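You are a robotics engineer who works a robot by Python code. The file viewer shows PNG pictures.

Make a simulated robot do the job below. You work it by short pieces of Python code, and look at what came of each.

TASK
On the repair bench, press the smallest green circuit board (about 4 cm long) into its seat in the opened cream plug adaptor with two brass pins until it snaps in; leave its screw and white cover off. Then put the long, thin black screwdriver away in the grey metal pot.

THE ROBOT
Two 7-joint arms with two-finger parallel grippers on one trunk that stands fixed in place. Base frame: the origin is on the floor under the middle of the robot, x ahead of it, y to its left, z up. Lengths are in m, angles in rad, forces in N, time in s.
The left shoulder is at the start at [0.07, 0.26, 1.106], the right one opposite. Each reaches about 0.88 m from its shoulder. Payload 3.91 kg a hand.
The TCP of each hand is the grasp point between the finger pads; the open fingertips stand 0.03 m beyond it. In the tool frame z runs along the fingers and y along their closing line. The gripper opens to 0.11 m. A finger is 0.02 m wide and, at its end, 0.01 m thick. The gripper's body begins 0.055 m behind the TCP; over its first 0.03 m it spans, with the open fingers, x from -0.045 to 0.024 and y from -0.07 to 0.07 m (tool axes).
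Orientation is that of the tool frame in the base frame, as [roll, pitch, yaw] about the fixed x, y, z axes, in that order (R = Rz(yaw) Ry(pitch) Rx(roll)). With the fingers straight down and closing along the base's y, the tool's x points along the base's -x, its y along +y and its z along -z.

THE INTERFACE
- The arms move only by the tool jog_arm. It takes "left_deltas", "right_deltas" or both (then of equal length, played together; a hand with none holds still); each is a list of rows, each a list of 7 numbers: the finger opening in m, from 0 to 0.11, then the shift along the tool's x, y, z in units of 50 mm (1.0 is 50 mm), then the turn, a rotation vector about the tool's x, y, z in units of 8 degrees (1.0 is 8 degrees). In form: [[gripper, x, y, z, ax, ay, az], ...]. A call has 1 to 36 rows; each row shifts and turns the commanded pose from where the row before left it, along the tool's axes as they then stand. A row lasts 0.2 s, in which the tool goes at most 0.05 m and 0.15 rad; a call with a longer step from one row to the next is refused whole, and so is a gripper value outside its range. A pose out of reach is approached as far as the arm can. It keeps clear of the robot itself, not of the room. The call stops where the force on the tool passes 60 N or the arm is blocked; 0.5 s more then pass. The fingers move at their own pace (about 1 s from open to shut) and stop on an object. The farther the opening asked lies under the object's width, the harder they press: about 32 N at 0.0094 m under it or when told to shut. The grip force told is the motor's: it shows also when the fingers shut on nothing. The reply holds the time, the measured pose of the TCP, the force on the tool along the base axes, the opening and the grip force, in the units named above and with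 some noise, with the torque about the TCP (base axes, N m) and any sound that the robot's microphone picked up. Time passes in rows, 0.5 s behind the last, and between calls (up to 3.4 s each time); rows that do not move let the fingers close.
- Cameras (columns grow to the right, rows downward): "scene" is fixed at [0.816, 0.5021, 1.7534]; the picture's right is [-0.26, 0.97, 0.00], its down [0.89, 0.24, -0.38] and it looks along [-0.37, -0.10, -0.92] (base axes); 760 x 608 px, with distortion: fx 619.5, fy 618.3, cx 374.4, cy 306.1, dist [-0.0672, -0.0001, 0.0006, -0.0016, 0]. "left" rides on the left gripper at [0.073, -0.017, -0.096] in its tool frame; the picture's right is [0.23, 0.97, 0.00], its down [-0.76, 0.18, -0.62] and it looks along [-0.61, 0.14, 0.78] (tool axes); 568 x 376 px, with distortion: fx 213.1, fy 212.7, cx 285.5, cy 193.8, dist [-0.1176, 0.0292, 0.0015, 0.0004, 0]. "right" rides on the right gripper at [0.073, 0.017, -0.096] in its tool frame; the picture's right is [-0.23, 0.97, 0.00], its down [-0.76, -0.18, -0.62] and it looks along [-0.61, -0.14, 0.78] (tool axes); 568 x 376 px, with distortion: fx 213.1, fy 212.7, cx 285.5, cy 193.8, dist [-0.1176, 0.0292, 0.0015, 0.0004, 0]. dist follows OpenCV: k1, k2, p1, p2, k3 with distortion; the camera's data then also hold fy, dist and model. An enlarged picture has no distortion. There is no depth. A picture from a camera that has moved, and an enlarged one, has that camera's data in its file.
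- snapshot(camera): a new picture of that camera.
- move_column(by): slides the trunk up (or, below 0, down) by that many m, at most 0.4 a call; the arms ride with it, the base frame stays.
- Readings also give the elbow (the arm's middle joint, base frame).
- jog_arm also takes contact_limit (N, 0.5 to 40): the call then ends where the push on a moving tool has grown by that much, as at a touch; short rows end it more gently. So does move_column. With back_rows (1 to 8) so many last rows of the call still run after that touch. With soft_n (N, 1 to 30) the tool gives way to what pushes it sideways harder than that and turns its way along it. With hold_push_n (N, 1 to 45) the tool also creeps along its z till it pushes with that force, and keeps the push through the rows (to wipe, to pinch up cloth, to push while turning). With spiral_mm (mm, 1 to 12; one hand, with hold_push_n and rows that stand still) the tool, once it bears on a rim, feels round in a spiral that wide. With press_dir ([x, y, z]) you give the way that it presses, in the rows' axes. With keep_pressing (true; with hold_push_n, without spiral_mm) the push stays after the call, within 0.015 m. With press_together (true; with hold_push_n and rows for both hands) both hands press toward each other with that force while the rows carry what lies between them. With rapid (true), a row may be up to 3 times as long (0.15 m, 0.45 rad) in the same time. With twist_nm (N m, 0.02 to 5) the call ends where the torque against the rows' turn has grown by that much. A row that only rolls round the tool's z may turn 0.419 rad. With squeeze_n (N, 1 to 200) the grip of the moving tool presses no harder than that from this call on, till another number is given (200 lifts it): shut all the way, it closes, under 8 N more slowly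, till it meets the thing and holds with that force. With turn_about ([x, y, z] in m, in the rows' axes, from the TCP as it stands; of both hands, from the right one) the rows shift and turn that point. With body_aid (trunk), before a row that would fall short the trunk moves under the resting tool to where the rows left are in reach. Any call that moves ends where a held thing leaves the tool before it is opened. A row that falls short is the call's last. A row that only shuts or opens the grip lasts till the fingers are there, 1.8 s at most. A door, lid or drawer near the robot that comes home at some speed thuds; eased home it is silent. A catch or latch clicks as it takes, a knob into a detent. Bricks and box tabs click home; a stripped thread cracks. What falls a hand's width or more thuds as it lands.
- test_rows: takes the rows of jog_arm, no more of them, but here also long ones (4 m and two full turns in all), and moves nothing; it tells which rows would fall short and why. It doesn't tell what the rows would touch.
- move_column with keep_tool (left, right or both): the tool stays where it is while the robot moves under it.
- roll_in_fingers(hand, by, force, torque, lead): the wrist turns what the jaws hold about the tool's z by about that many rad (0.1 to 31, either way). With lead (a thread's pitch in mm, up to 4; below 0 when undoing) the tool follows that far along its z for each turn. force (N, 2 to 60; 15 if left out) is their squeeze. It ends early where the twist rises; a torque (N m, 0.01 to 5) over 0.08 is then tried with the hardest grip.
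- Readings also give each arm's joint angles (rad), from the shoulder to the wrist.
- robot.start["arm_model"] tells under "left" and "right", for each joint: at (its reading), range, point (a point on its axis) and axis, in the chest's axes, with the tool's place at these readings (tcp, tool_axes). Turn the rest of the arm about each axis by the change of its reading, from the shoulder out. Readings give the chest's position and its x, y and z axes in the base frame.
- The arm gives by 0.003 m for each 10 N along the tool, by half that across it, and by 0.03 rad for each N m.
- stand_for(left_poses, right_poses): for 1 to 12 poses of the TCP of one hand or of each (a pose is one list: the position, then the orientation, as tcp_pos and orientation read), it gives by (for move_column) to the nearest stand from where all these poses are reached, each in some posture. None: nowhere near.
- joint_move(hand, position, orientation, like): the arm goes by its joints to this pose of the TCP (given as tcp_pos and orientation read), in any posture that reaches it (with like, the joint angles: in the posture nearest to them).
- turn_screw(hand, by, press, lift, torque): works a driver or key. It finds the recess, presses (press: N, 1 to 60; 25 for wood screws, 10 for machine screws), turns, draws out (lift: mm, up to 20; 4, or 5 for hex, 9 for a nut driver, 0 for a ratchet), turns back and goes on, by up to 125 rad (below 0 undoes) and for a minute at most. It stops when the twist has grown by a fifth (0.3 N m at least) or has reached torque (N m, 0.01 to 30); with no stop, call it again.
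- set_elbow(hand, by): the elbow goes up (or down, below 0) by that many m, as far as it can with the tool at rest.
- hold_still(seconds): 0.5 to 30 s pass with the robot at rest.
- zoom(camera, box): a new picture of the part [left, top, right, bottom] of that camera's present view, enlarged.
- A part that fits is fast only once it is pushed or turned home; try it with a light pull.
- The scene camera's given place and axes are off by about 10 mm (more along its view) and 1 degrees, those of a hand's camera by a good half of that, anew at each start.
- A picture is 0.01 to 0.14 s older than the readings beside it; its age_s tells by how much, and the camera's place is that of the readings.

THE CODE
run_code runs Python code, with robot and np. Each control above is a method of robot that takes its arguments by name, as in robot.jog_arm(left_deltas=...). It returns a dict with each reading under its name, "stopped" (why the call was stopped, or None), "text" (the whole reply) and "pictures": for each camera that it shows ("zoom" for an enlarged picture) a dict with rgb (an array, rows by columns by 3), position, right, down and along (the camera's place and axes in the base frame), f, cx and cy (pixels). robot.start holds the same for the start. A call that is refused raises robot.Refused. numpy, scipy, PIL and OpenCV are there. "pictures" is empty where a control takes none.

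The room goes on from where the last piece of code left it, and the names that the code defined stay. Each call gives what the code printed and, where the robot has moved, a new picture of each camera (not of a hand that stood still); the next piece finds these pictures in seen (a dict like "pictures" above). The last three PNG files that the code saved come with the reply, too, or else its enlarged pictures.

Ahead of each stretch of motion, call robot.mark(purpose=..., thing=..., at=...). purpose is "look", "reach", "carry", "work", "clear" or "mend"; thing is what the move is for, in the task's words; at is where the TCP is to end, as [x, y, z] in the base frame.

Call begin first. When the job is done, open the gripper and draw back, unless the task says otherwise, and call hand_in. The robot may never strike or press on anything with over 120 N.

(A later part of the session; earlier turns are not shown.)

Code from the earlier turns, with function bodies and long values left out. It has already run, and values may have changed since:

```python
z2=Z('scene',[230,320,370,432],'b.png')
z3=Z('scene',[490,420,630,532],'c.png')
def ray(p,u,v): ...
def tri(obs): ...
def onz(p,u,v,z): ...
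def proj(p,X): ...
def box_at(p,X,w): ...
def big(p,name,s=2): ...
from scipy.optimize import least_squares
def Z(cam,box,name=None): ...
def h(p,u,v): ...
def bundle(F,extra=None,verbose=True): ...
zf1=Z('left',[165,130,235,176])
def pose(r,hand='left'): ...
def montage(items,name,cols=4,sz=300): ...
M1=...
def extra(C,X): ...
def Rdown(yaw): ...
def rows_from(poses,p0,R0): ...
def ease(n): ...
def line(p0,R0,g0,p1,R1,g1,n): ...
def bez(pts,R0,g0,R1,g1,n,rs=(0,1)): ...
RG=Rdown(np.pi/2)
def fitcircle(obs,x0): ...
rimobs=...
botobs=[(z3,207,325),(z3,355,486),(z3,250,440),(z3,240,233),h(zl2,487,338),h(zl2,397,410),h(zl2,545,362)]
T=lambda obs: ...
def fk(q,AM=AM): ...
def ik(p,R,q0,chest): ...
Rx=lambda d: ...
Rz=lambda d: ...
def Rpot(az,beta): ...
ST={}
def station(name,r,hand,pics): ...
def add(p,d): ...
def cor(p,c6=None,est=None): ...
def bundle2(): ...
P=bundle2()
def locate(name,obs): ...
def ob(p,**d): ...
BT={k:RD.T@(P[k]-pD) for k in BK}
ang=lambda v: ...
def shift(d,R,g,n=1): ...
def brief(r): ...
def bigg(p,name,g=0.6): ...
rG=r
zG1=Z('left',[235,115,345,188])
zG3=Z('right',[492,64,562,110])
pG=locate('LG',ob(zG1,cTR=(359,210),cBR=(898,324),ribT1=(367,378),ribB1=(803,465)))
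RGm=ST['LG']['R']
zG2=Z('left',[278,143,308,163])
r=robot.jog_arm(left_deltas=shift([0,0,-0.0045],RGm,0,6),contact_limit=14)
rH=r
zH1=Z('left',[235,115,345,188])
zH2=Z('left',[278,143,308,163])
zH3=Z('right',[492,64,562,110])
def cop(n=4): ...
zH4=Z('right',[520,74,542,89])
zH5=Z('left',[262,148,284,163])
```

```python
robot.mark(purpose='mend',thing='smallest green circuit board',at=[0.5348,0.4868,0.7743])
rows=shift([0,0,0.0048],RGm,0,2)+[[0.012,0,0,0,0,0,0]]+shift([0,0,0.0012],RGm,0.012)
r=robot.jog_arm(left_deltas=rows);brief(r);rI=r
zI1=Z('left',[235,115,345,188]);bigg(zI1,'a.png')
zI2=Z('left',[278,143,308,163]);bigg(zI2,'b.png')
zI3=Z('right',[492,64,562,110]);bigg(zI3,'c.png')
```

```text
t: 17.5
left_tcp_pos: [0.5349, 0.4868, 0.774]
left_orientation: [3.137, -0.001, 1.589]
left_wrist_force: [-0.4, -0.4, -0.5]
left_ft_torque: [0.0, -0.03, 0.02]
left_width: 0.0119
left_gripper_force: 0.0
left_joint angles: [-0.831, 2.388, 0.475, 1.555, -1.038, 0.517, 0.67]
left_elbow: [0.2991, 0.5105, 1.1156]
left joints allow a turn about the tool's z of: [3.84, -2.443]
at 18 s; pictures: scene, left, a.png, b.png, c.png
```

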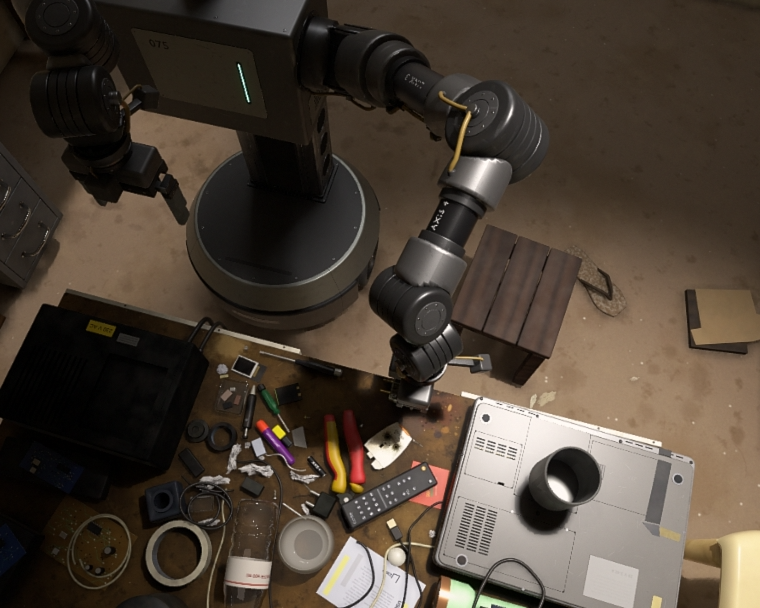

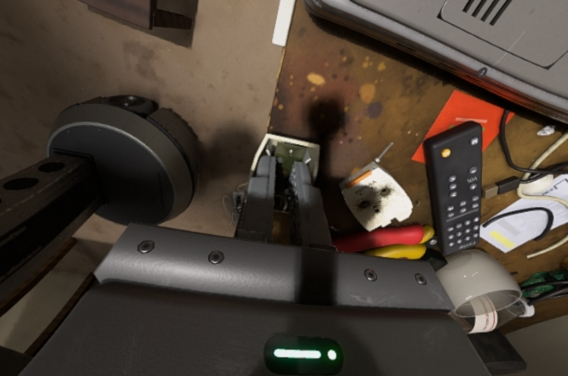

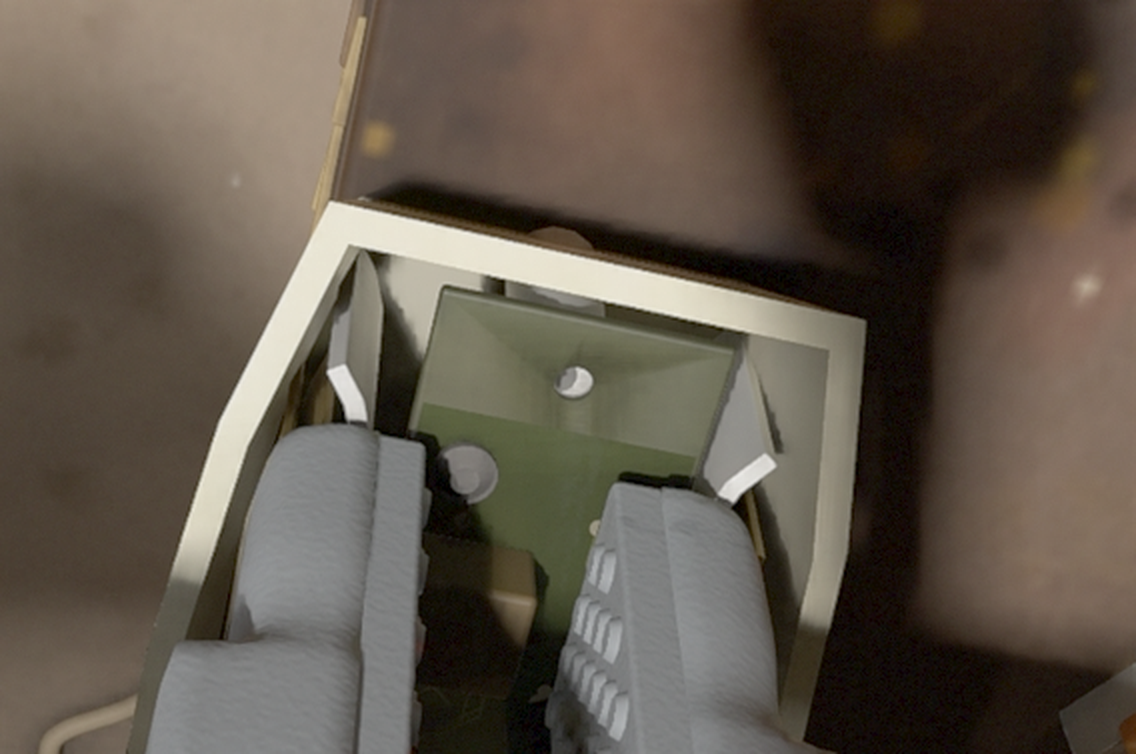

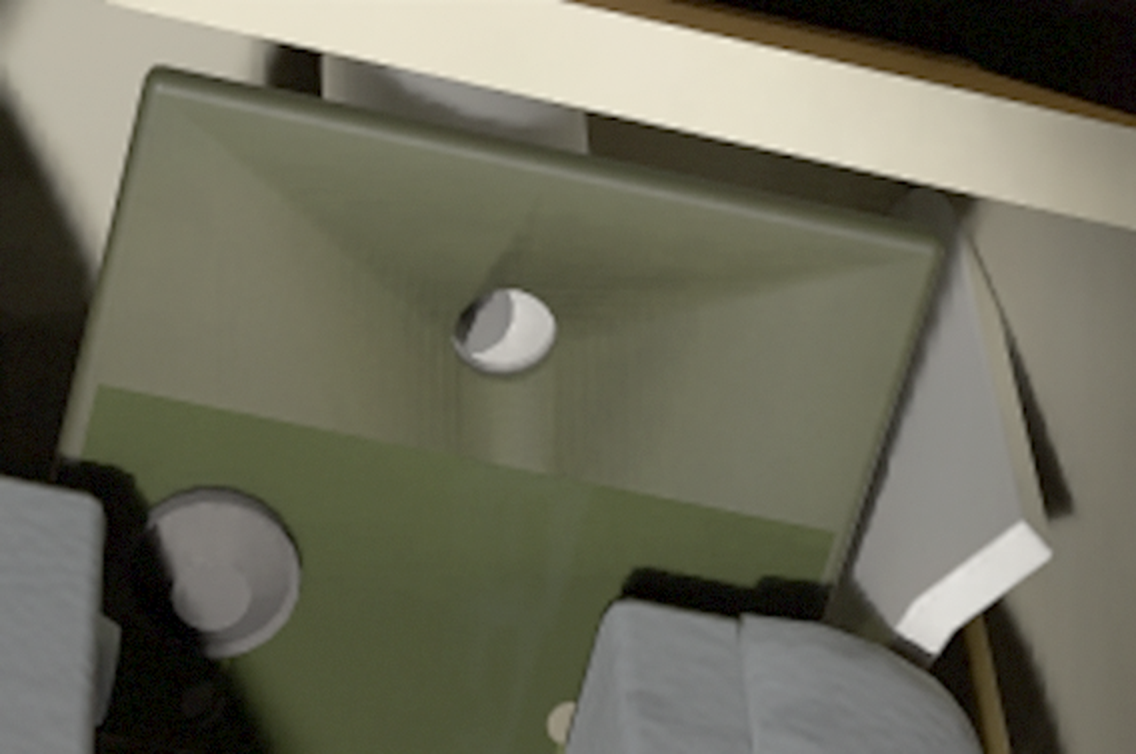

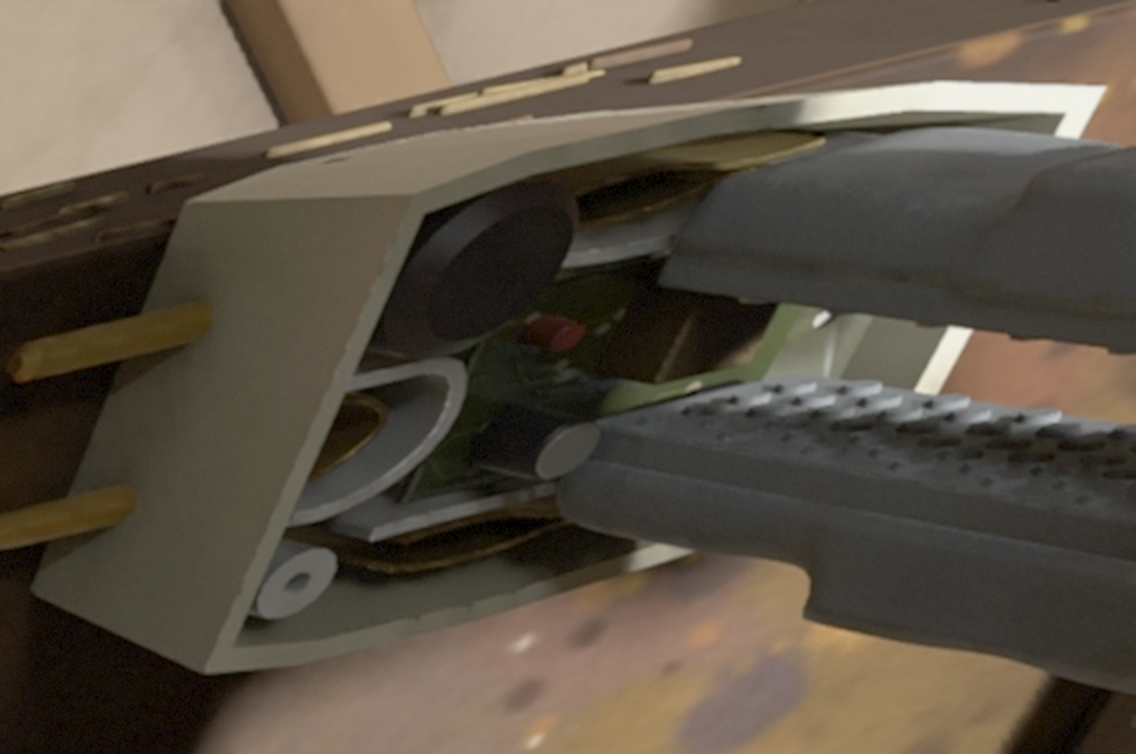

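```python
station('LI',rI,'left',[zI1,zI2]);zI3['st']='RB'
RI=ST['LI']['R']
# differential solve against pose G: unknown hand shift, adaptor shift (x,y,yaw), board shift (x,y,z,yaw)
def diff(pairsL,pairsR,tipR,zL,zR,name):
    Bw={k:pG+RGm@BT[k] for k in BT}
    tab=onz(cor(zG1),*h(zG1,373,147)[1:],0.7195);tab2=onz(cor(zG1),*h(zG1,1084,293)[1:],0.7195)
    W=dict(P);W.update(Bw);W['tab']=tab;W['tab2']=tab2
    def mv(k,x):
        X=W[k]
        if k in Bw: c=Bw['hole'];return c+Rz(x[9]*1000)@(X-c)+x[6:9]
        if k.startswith('tab'): return X
        c=P['postR'];return c+Rz(x[5]*1000)@(X-c)+[x[3],x[4],x[10]]
    def res(x):
        E={k:ST[k]['est'] for k in ST};E[name]=pG+x[:3];r=[]
        for k,(a,b) in pairsL.items(): r+=list(2*(proj(cor(zL,None,E),mv(k,x))-proj(cor(zG1),W[k]))-(np.array(b)-a))
        for k,(a,b) in pairsR.items(): r+=list(2*(proj(cor(zG3),mv(k,x))-proj(cor(zG3),W[k]))-(np.array(b)-a))
        a,b=tipR;w=ST[name]['w']
        r+=list(2*(proj(cor(zG3),E[name]+ST[name]['R']@[-.0097,-w/2-.0007,.03])-proj(cor(zG3),pG+RGm@[-.0097,-.00465,.03]))-(np.array(b)-a))
        return r
    s=least_squares(res,np.zeros(11),x_scale=.001);x=s.x*1000
    print('hand',x[:3],'adaptor xy,yaw,z',x[[3,4,5,10]],'board xyz,yaw',x[6:10],'res',np.round(s.fun));return s.x
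xI=diff(dict(cTR=((359,210),(331,200)),cBR=((898,324),(866,321)),ribT1=((367,378),(337,368)),ribB1=((803,465),(771,459)),hole=((591,391),(574,383)),bTR=((458,294),(443,285)),bBR=((756,356),(738,349)),tab=((373,147),(377,138)),tab2=((1084,293),(1087,286))),
 dict(postL=((294,607),(297,582)),cTL=((402,228),(413,195)),cBL=((203,697),(208,673)),cTR=((1098,110),(1107,86)),bBL=((408,521),(404,502)),capW=((573,467),(568,450)),red=((571,352),(568,335))),((646,305),(659,284)),zI1,zI3,'LI')
print('rim inner',onz(cor(zG1),*h(zG1,287,450)[1:],0.7443),onz(cor(zG1),*h(zG1,237,590)[1:],0.7443))
```

```text
hand [-0.1365 -0.2373  0.5628] adaptor xy,yaw,z [-2.2994 -0.6295 -0.7779  0.0131] board xyz,yaw [-1.3479 -0.6432 -0.6151 -0.8308] res [-2. -0.  1. -1.  0.  0.  1.  1. -0. -0. -0. -0.  0.  1.  0.  2.  0. -2.  1. -0.  0.  1. -2. -1.  0.  1. -1.  2.  1. -0.  0. -1.  0.  0.]
rim inner [0.5192 0.4946 0.7443] [0.5176 0.4828 0.7443]
at 18 s; pictures: none, as the robot has not moved
```

```python
rows=rows_from([(np.array([-0.00245,-0.00035,0.0005]),Rz(-0.78)@RI,0.012)],np.zeros(3),RI)+[[0.012,0,0,0,0,0,0]]*2+[[0,0,0,0,0,0,0]]
r=robot.jog_arm(left_deltas=rows);brief(r);rJ=r
zJ1=Z('left',[235,115,345,188]);bigg(zJ1,'a.png')
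zJ2=Z('left',[278,143,308,163]);bigg(zJ2,'b.png')
zJ3=Z('right',[492,64,562,110]);bigg(zJ3,'c.png')
```

```text
t: 19.0
left_tcp_pos: [0.5316, 0.4867, 0.7755]
left_orientation: [3.141, -0.002, 1.572]
left_wrist_force: [0.1, -0.4, 1.1]
left_mean force: [-0.02, -0.25, 0.56]
left_ft_torque: [0.04, 0.03, -0.04]
left_width: 0.0078
left_gripper_force: 31.8
left_joint angles: [-0.822, 2.382, 0.471, 1.569, -1.038, 0.515, 0.658]
left_elbow: [0.299, 0.5089, 1.1199]
left joints allow a turn about the tool's z of: [3.84, -2.443]
heard: snap
at 19 s; pictures: scene, left, a.png, b.png, c.png
```

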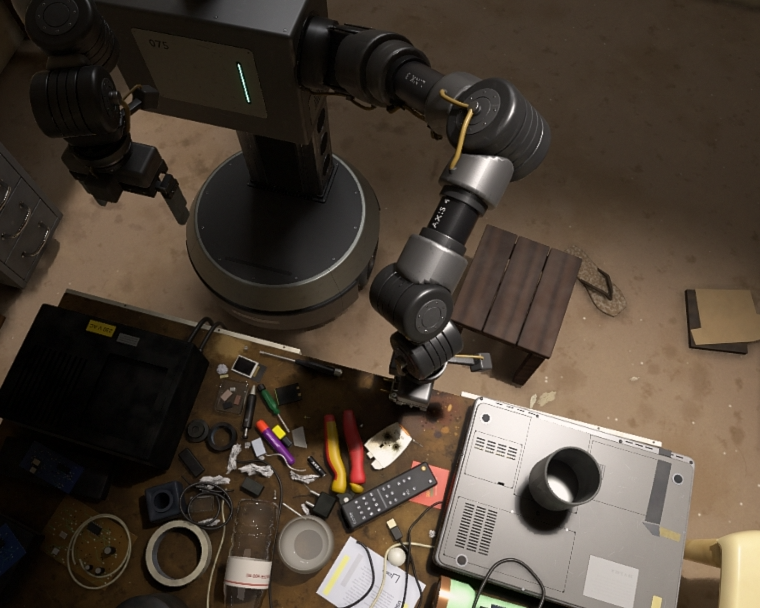

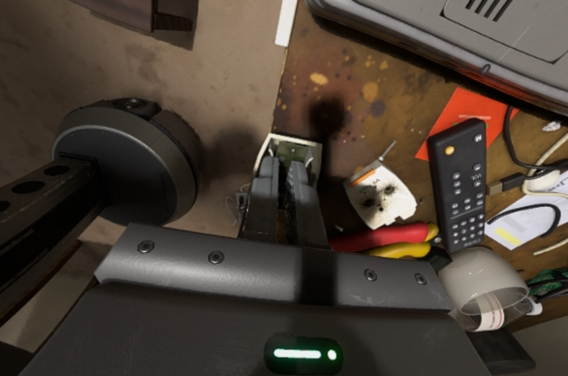

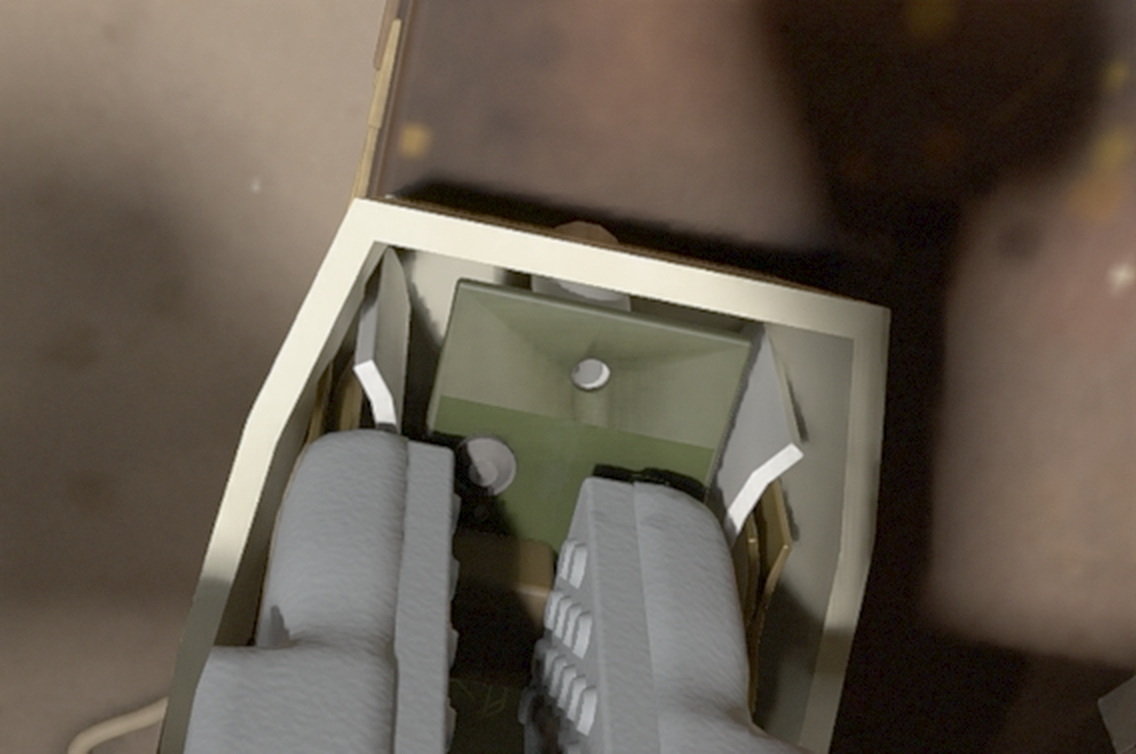

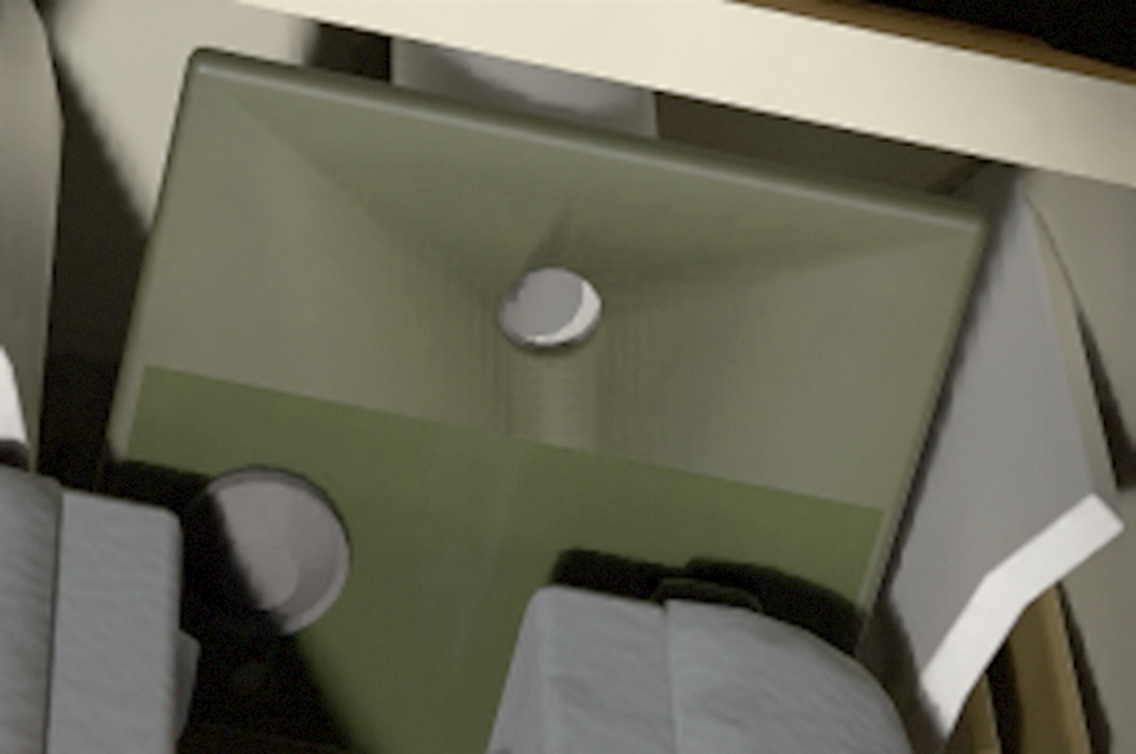

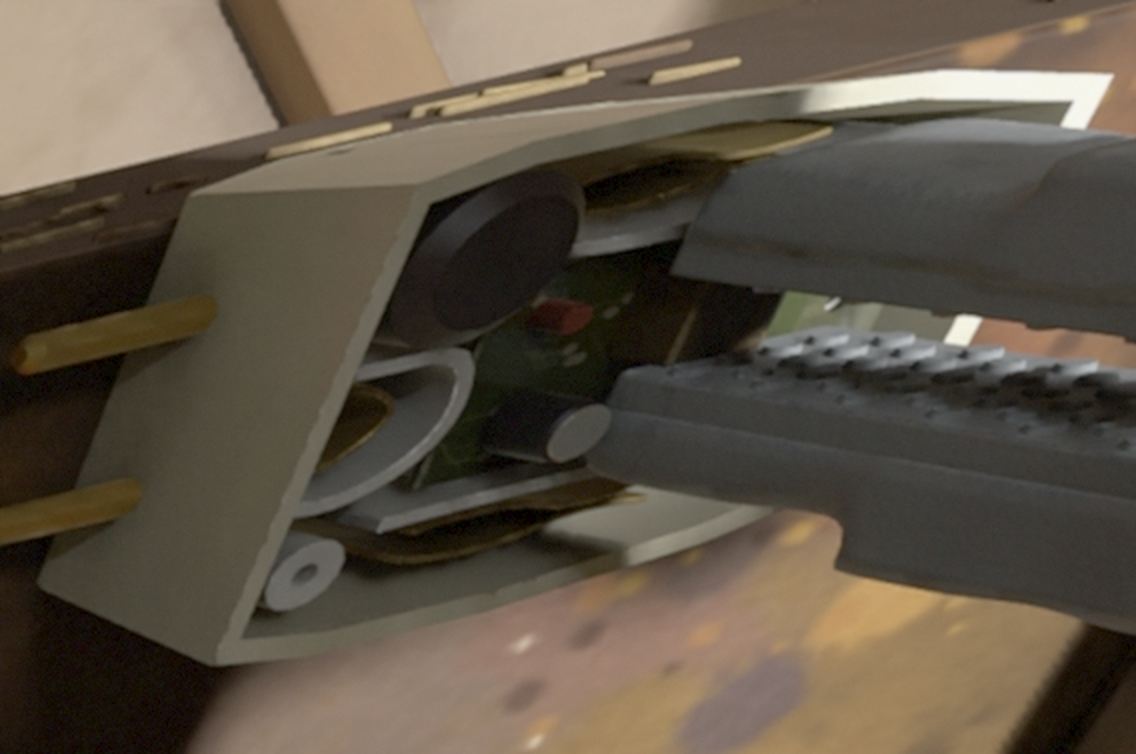

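```python
RJ=pose(rJ)[1]
robot.mark(purpose='work',thing='smallest green circuit board',at=[0.532,0.4865,0.7745])
r=robot.jog_arm(left_deltas=shift([0,0,-0.005],RJ,0,5)+[[0]*7]*2,contact_limit=14);brief(r);rK=r
zK1=Z('left',[235,115,345,188]);bigg(zK1,'a.png')
zK2=Z('left',[278,143,308,163]);bigg(zK2,'b.png')
zK3=Z('right',[492,64,562,110]);bigg(zK3,'c.png')
```

```text
t: 20.6
left_tcp_pos: [0.5316, 0.4865, 0.7753]
left_orientation: [3.136, -0.006, 1.571]
left_wrist_force: [-1.4, 1.8, 11.2]
left_mean force: [-0.28, 1.3, 11.17]
left_ft_torque: [0.04, 0.07, -0.01]
left_width: 0.0078
left_gripper_force: 31.5
left_joint angles: [-0.826, 2.384, 0.471, 1.567, -1.037, 0.51, 0.66]
left_elbow: [0.2965, 0.51, 1.1196]
left joints allow a turn about the tool's z of: [3.84, -2.443]
at 21 s; pictures: scene, a.png, b.png, c.png
```

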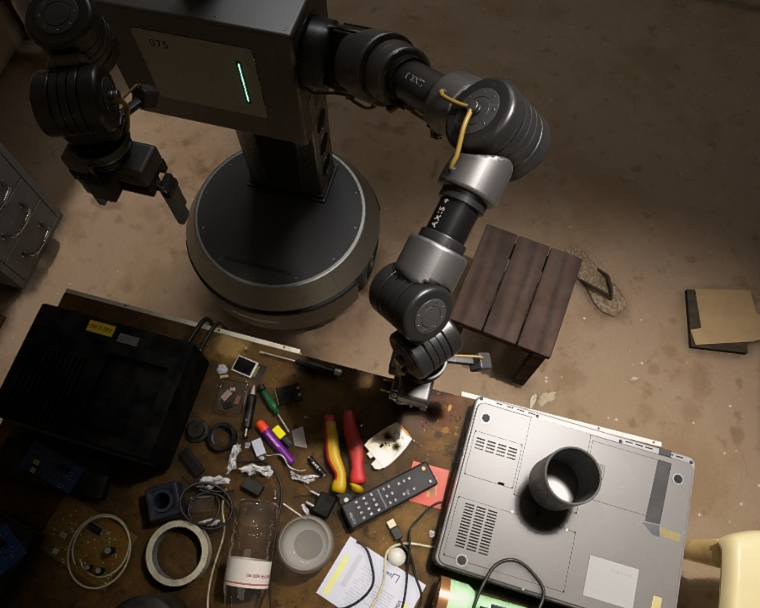

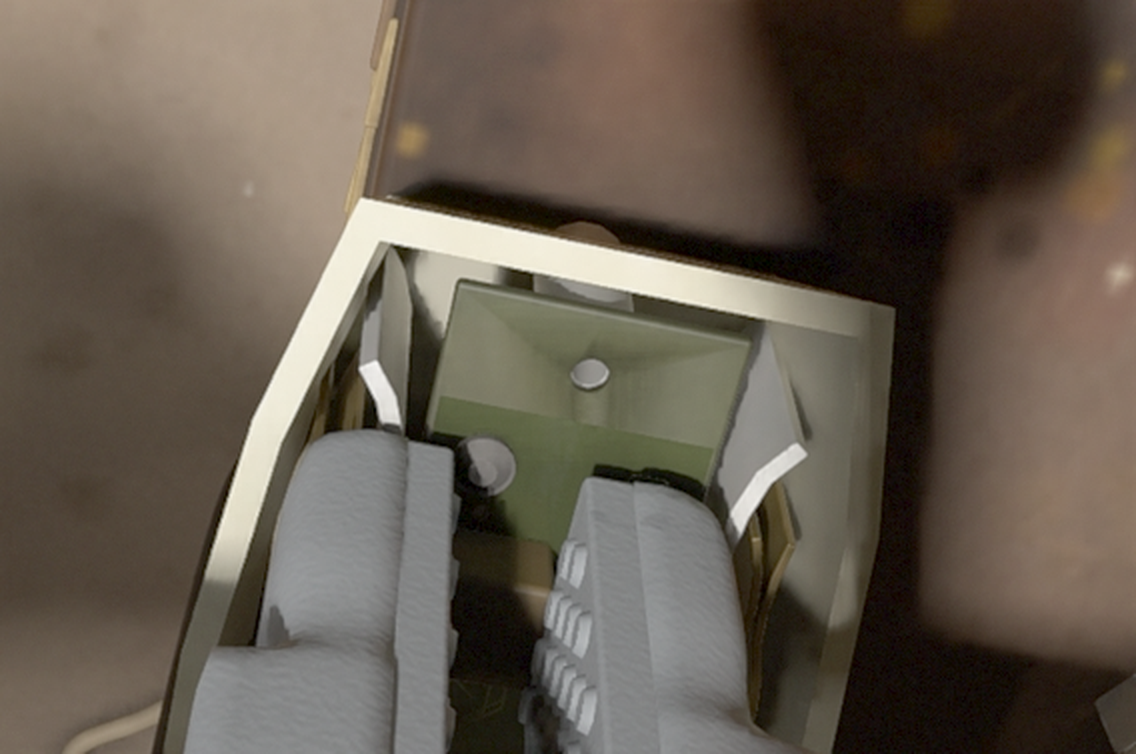

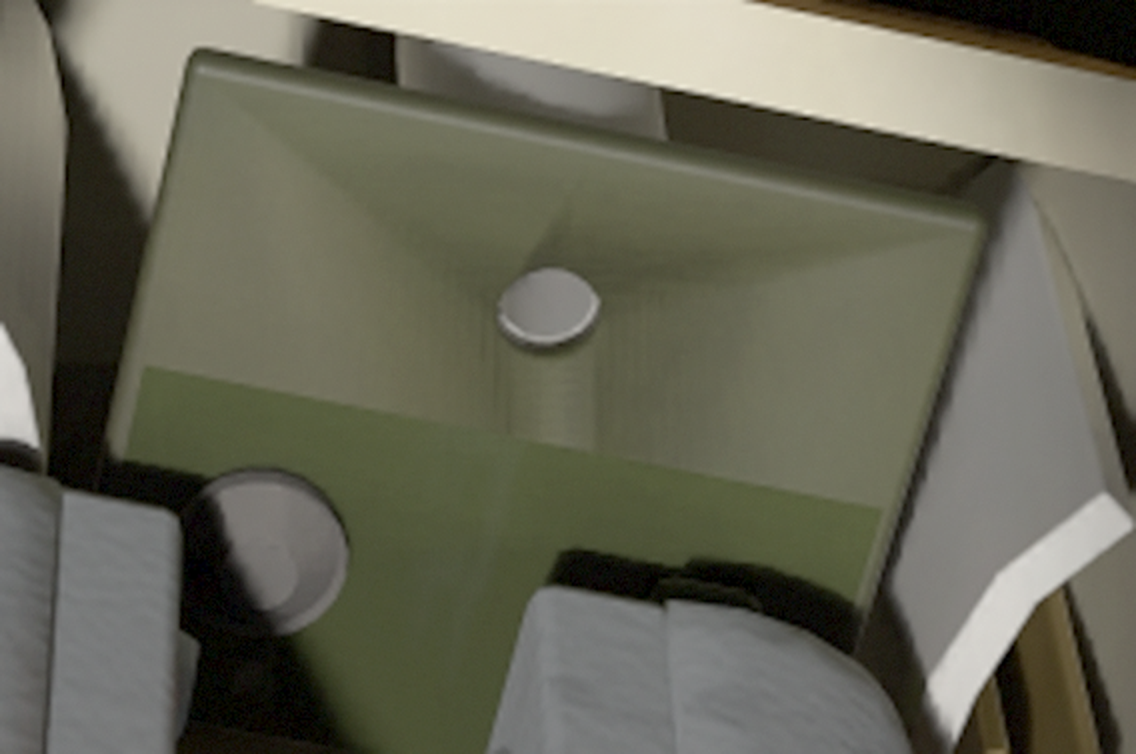

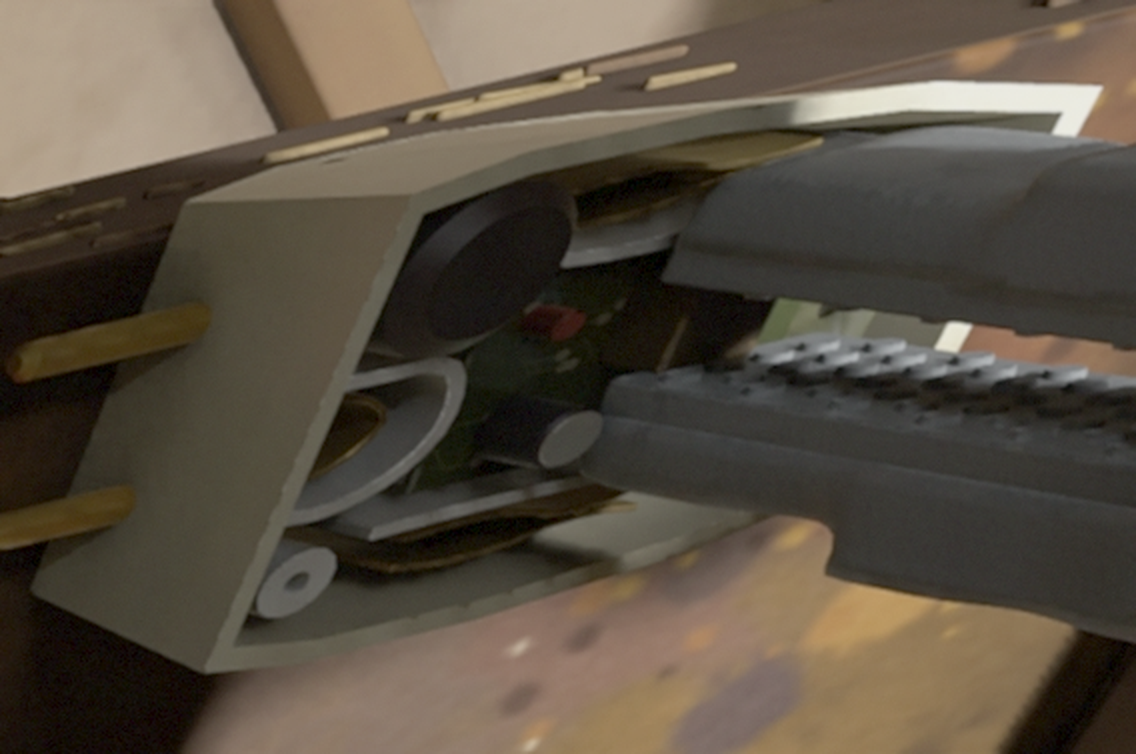

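```python
robot.mark(purpose='work',thing='smallest green circuit board',at=[0.532,0.4865,0.778])
r=robot.jog_arm(left_deltas=shift([0,0,0.005],RJ,0,2)+shift([0,0,0.003],RJ,0,3));brief(r);rL=r
zL1=Z('left',[235,115,345,188]);bigg(zL1,'a.png')
zL2=Z('left',[278,143,308,163]);bigg(zL2,'b.png')
zL3=Z('right',[492,64,562,110]);bigg(zL3,'c.png')
```

```text
t: 21.9
left_tcp_pos: [0.5314, 0.4862, 0.7762]
left_orientation: [3.136, -0.001, 1.573]
left_wrist_force: [0.2, -0.3, -1.2]
left_ft_torque: [0.0, -0.02, 0.01]
left_width: 0.0078
left_gripper_force: 31.6
left_joint angles: [-0.817, 2.384, 0.468, 1.567, -1.04, 0.518, 0.656]
left_elbow: [0.2996, 0.5107, 1.1193]
left joints allow a turn about the tool's z of: [3.84, -2.443]
at 22 s; pictures: scene, a.png, b.png, c.png
```

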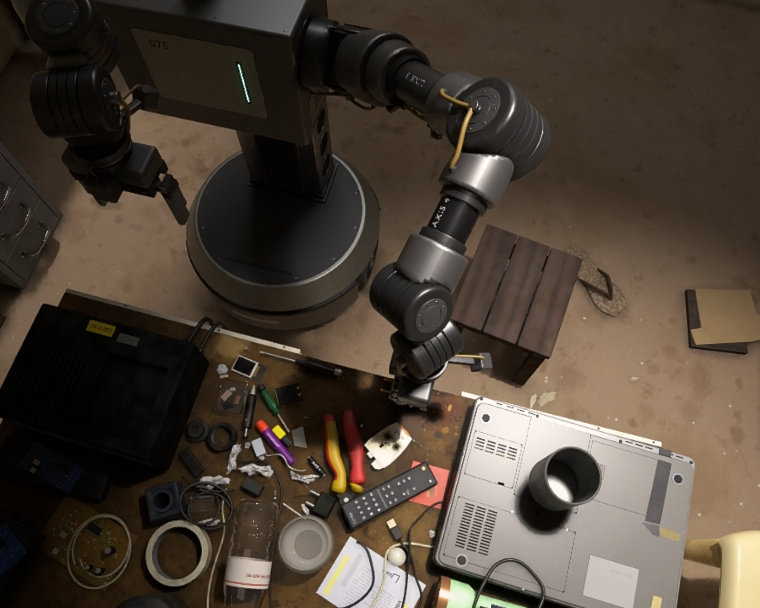

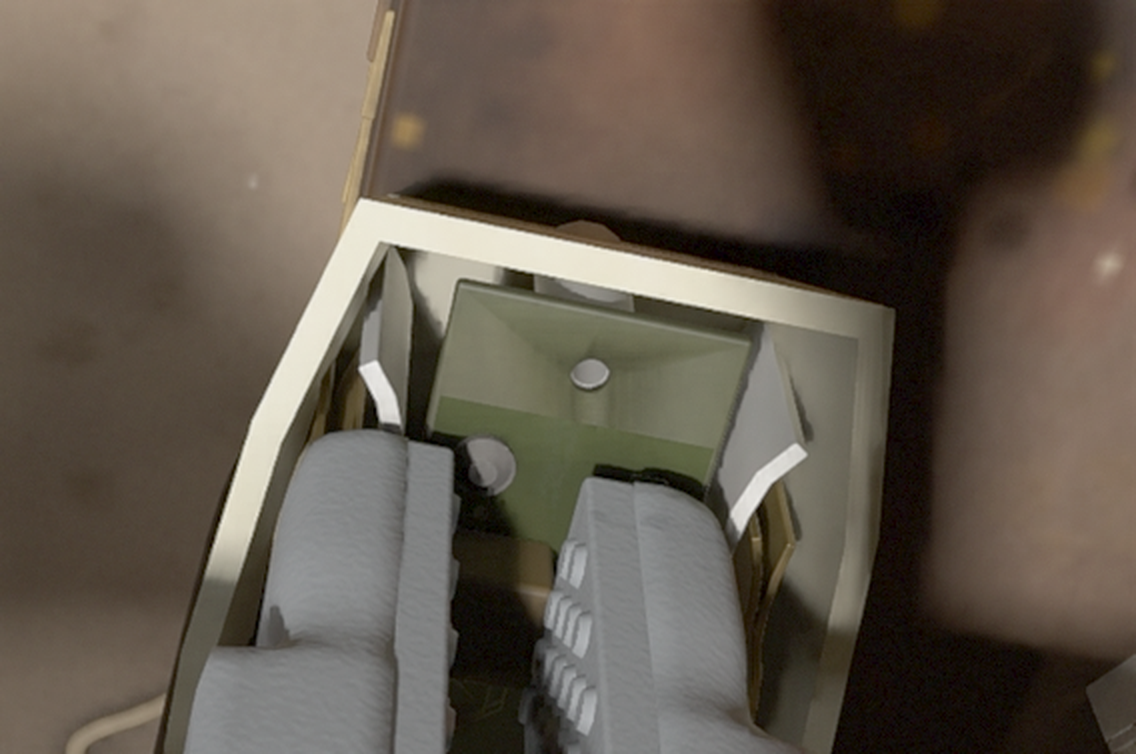

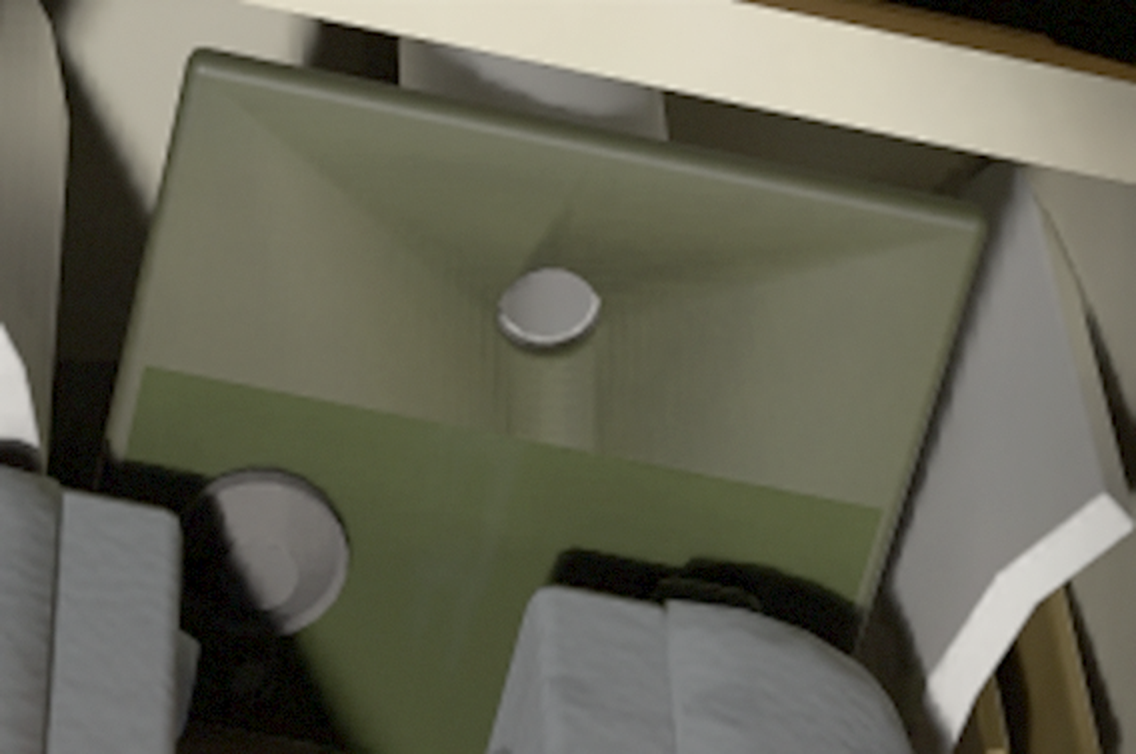

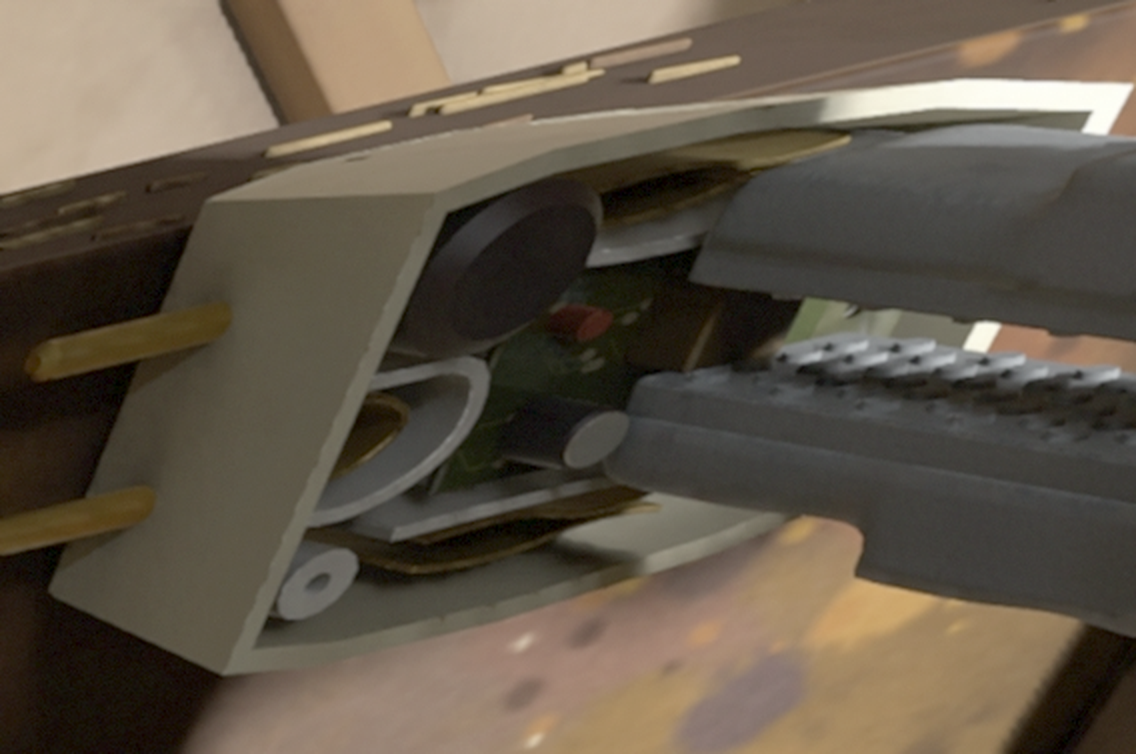

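```python
r=robot.jog_arm(left_deltas=shift([0,0,-0.0026],RJ,0,2),contact_limit=4);brief(r);rM=r
print('cap end',T([(z2,607,288),h(zf1,686,178)]),'neck',T([(z2,355,221),h(zf1,166,84)]),'tip',T([(z2,163,172),(M1[10],503,944)]))
print('lip',onz(cor(z2),381,158,0.735),onz(cor(z2),392,188,0.7193),'edge',onz(cor(z2),600,245,0.7193))
for nm,a,b in [('handle',(545,250),(535,292)),('cap',(590,264),(582,303)),('mid',(450,225),(440,267))]: print(nm,onz(cor(z2),*a,0.7265),onz(cor(z2),*b,0.7265))
rim,e=fitcircle(rimobs,[.67,.72,.86,.045]);print(rim,e);print(fitcircle(botobs,[.67,.72,.76,.045]))
print('inner r',np.linalg.norm(onz(cor(z3),304,277,rim[2])[:2]-rim[:2]))
for zz in (0.763,0.766,0.77): print(zz,[np.linalg.norm(onz(cor(z3),u,v,zz)[:2]-rim[:2]).round(4) for u,v in [(475,350),(345,208),(440,255)]])
print(P['foot1'],P['foot2'])
zM=Z('scene',[250,330,360,400],'a.png')
```

```text
t: 22.6
left_tcp_pos: [0.5323, 0.4878, 0.7749]
left_orientation: [3.136, -0.001, 1.573]
left_wrist_force: [0.3, -0.2, -0.5]
left_ft_torque: [-0.01, 0.01, -0.02]
left_width: 0.0078
left_gripper_force: 32.2
left_joint angles: [-0.822, 2.384, 0.468, 1.566, -1.038, 0.517, 0.656]
left_elbow: [0.2943, 0.5123, 1.1171]
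left joints allow a turn about the tool's z of: [3.84, -2.443]
cap end (array([0.5348, 0.36  , 0.7252]), [np.float64(0.1), np.float64(0.1)]) neck (array([0.5351, 0.2775, 0.7278]), [np.float64(0.1), np.float64(0.1)]) tip (array([0.5352, 0.2137, 0.7272]), [np.float64(0.0), np.float64(0.0)])
lip [0.5152 0.2807 0.735 ] [0.5193 0.2838 0.7193] edge [0.5203 0.3531 0.7193]
handle [0.5283 0.3378 0.7265] [0.5422 0.3387 0.7265]
cap [0.5291 0.3528 0.7265] [0.5418 0.3539 0.7265]
mid [0.5282 0.3066 0.7265] [0.5422 0.3077 0.7265]
[0.6301 0.7261 0.8618 0.0399] [ 0.2 -0.3  0.3  0.   0.4  0.4  0.  -0.2 -0.8 -0.1]
(array([0.6308, 0.7257, 0.7634, 0.0395]), array([-0.7,  0.3,  0.5,  1. ,  0.2, -0.8, -0.6]))
inner r 0.03647187052601938
0.763 [np.float64(0.038), np.float64(0.0378), np.float64(0.0393)]
0.766 [np.float64(0.037), np.float64(0.0373), np.float64(0.0383)]
0.77 [np.float64(0.0358), np.float64(0.0366), np.float64(0.037)]
[0.5569 0.6046 0.7644] [0.7728 0.6126 0.7644]
at 23 s; pictures: scene, a.png
```

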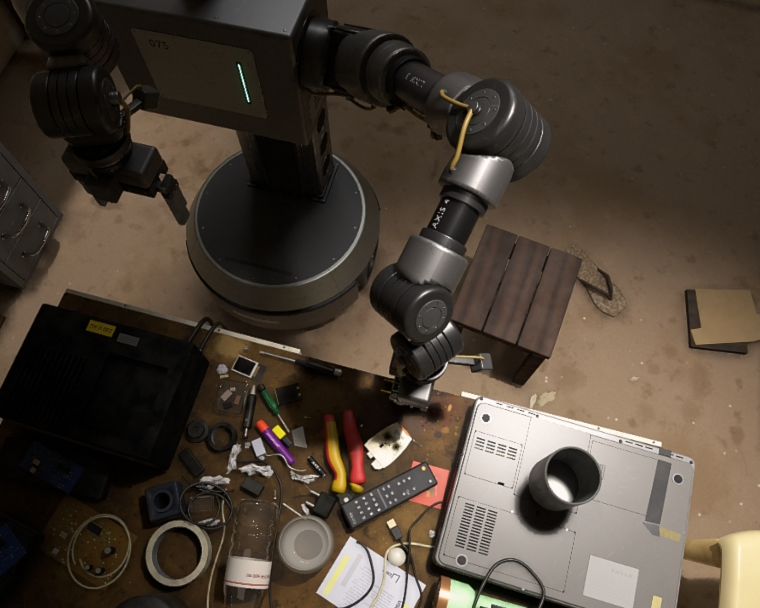

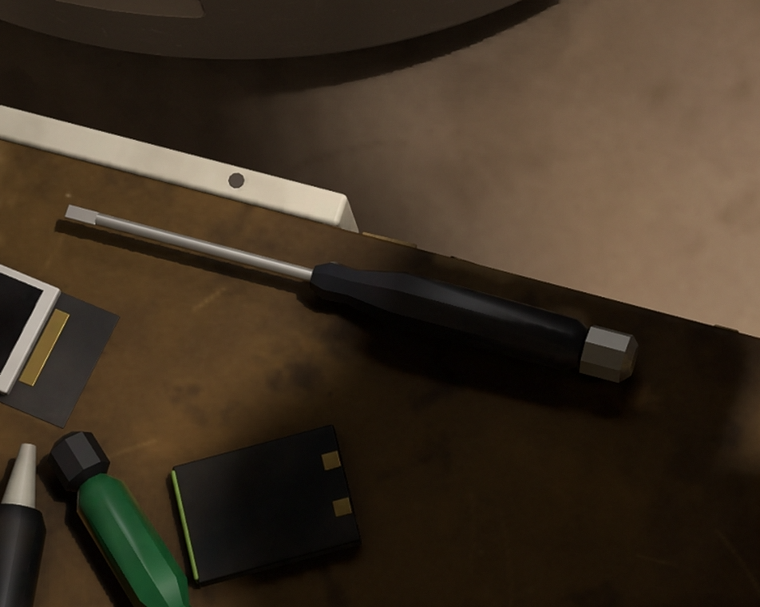

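```python
RM=pose(rM)[1];pM=np.array([0.5318,0.4868,0.7748])
grasp=np.array([0.5351,0.338,0.7516])
up=pM+[0,-0.001,0.02]
rows1=shift([0,0,-0.0004],RM,0)+[[0.012,0,0,0,0,0,0]]+rows_from(line(pM-[0,0,.0004],RM,.012,up,RM,.012,2),pM-[0,0,.0004],RM)
path=bez([up,up+[0,-0.03,0.02],grasp+[0,0,0.075],grasp+[0,0,0.03],grasp],RM,.012,RG,.036,11,rs=(0,.5))
rows2=rows_from(path,up,RM);print([np.round(q[0],3).tolist() for q in path])
t=robot.test_rows(left_deltas=rows1+rows2);print(t['text'])
if 'fall short' not in t['text']:
    robot.mark(purpose='clear',thing='smallest green circuit board',at=list(map(float,up)))
    r=robot.jog_arm(left_deltas=rows1);brief(r)
    if not r['stopped']:
        robot.mark(purpose='reach',thing='long, thin black screwdriver',at=list(map(float,grasp)))
        r=robot.jog_arm(left_deltas=rows2);brief(r);rN=r
        zN1=Z('left',[215,110,365,210]);bigg(zN1,'a.png')
        zN2=Z('scene',[372,358,446,417],'b.png')
        zN3=Z('right',[385,75,485,141]);bigg(zN3,'c.png')
```

```text
[[0.532, 0.477, 0.799], [0.532, 0.462, 0.804], [0.533, 0.44, 0.808], [0.533, 0.414, 0.81], [0.534, 0.388, 0.808], [0.534, 0.367, 0.802], [0.535, 0.351, 0.792], [0.535, 0.343, 0.781], [0.535, 0.339, 0.769], [0.535, 0.338, 0.759], [0.535, 0.338, 0.752]]
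every row is in reach
t: 24.3
left_tcp_pos: [0.532, 0.4854, 0.7967]
left_orientation: [3.136, -0.001, 1.573]
left_wrist_force: [0.1, -0.4, -0.1]
left_ft_torque: [0.02, 0.03, -0.02]
left_width: 0.0121
left_gripper_force: 0.0
left_joint angles: [-0.782, 2.398, 0.463, 1.559, -1.065, 0.552, 0.648]
left_elbow: [0.2922, 0.5078, 1.1308]
left joints allow a turn about the tool's z of: [3.665, -2.443]
t: 27.1
left_tcp_pos: [0.5354, 0.338, 0.7526]
left_orientation: [-3.139, -0.007, 1.575]
left_wrist_force: [0.0, -0.4, -0.7]
left_ft_torque: [-0.02, -0.01, 0.0]
left_width: 0.0368
left_gripper_force: 0.0
left_joint angles: [-0.939, 2.553, 0.684, 1.772, -0.99, 0.41, 1.073]
left_elbow: [0.3457, 0.4551, 1.122]
left joints allow a turn about the tool's z of: [4.014, -1.92]
at 27 s; pictures: scene, left, a.png, b.png, c.png
```

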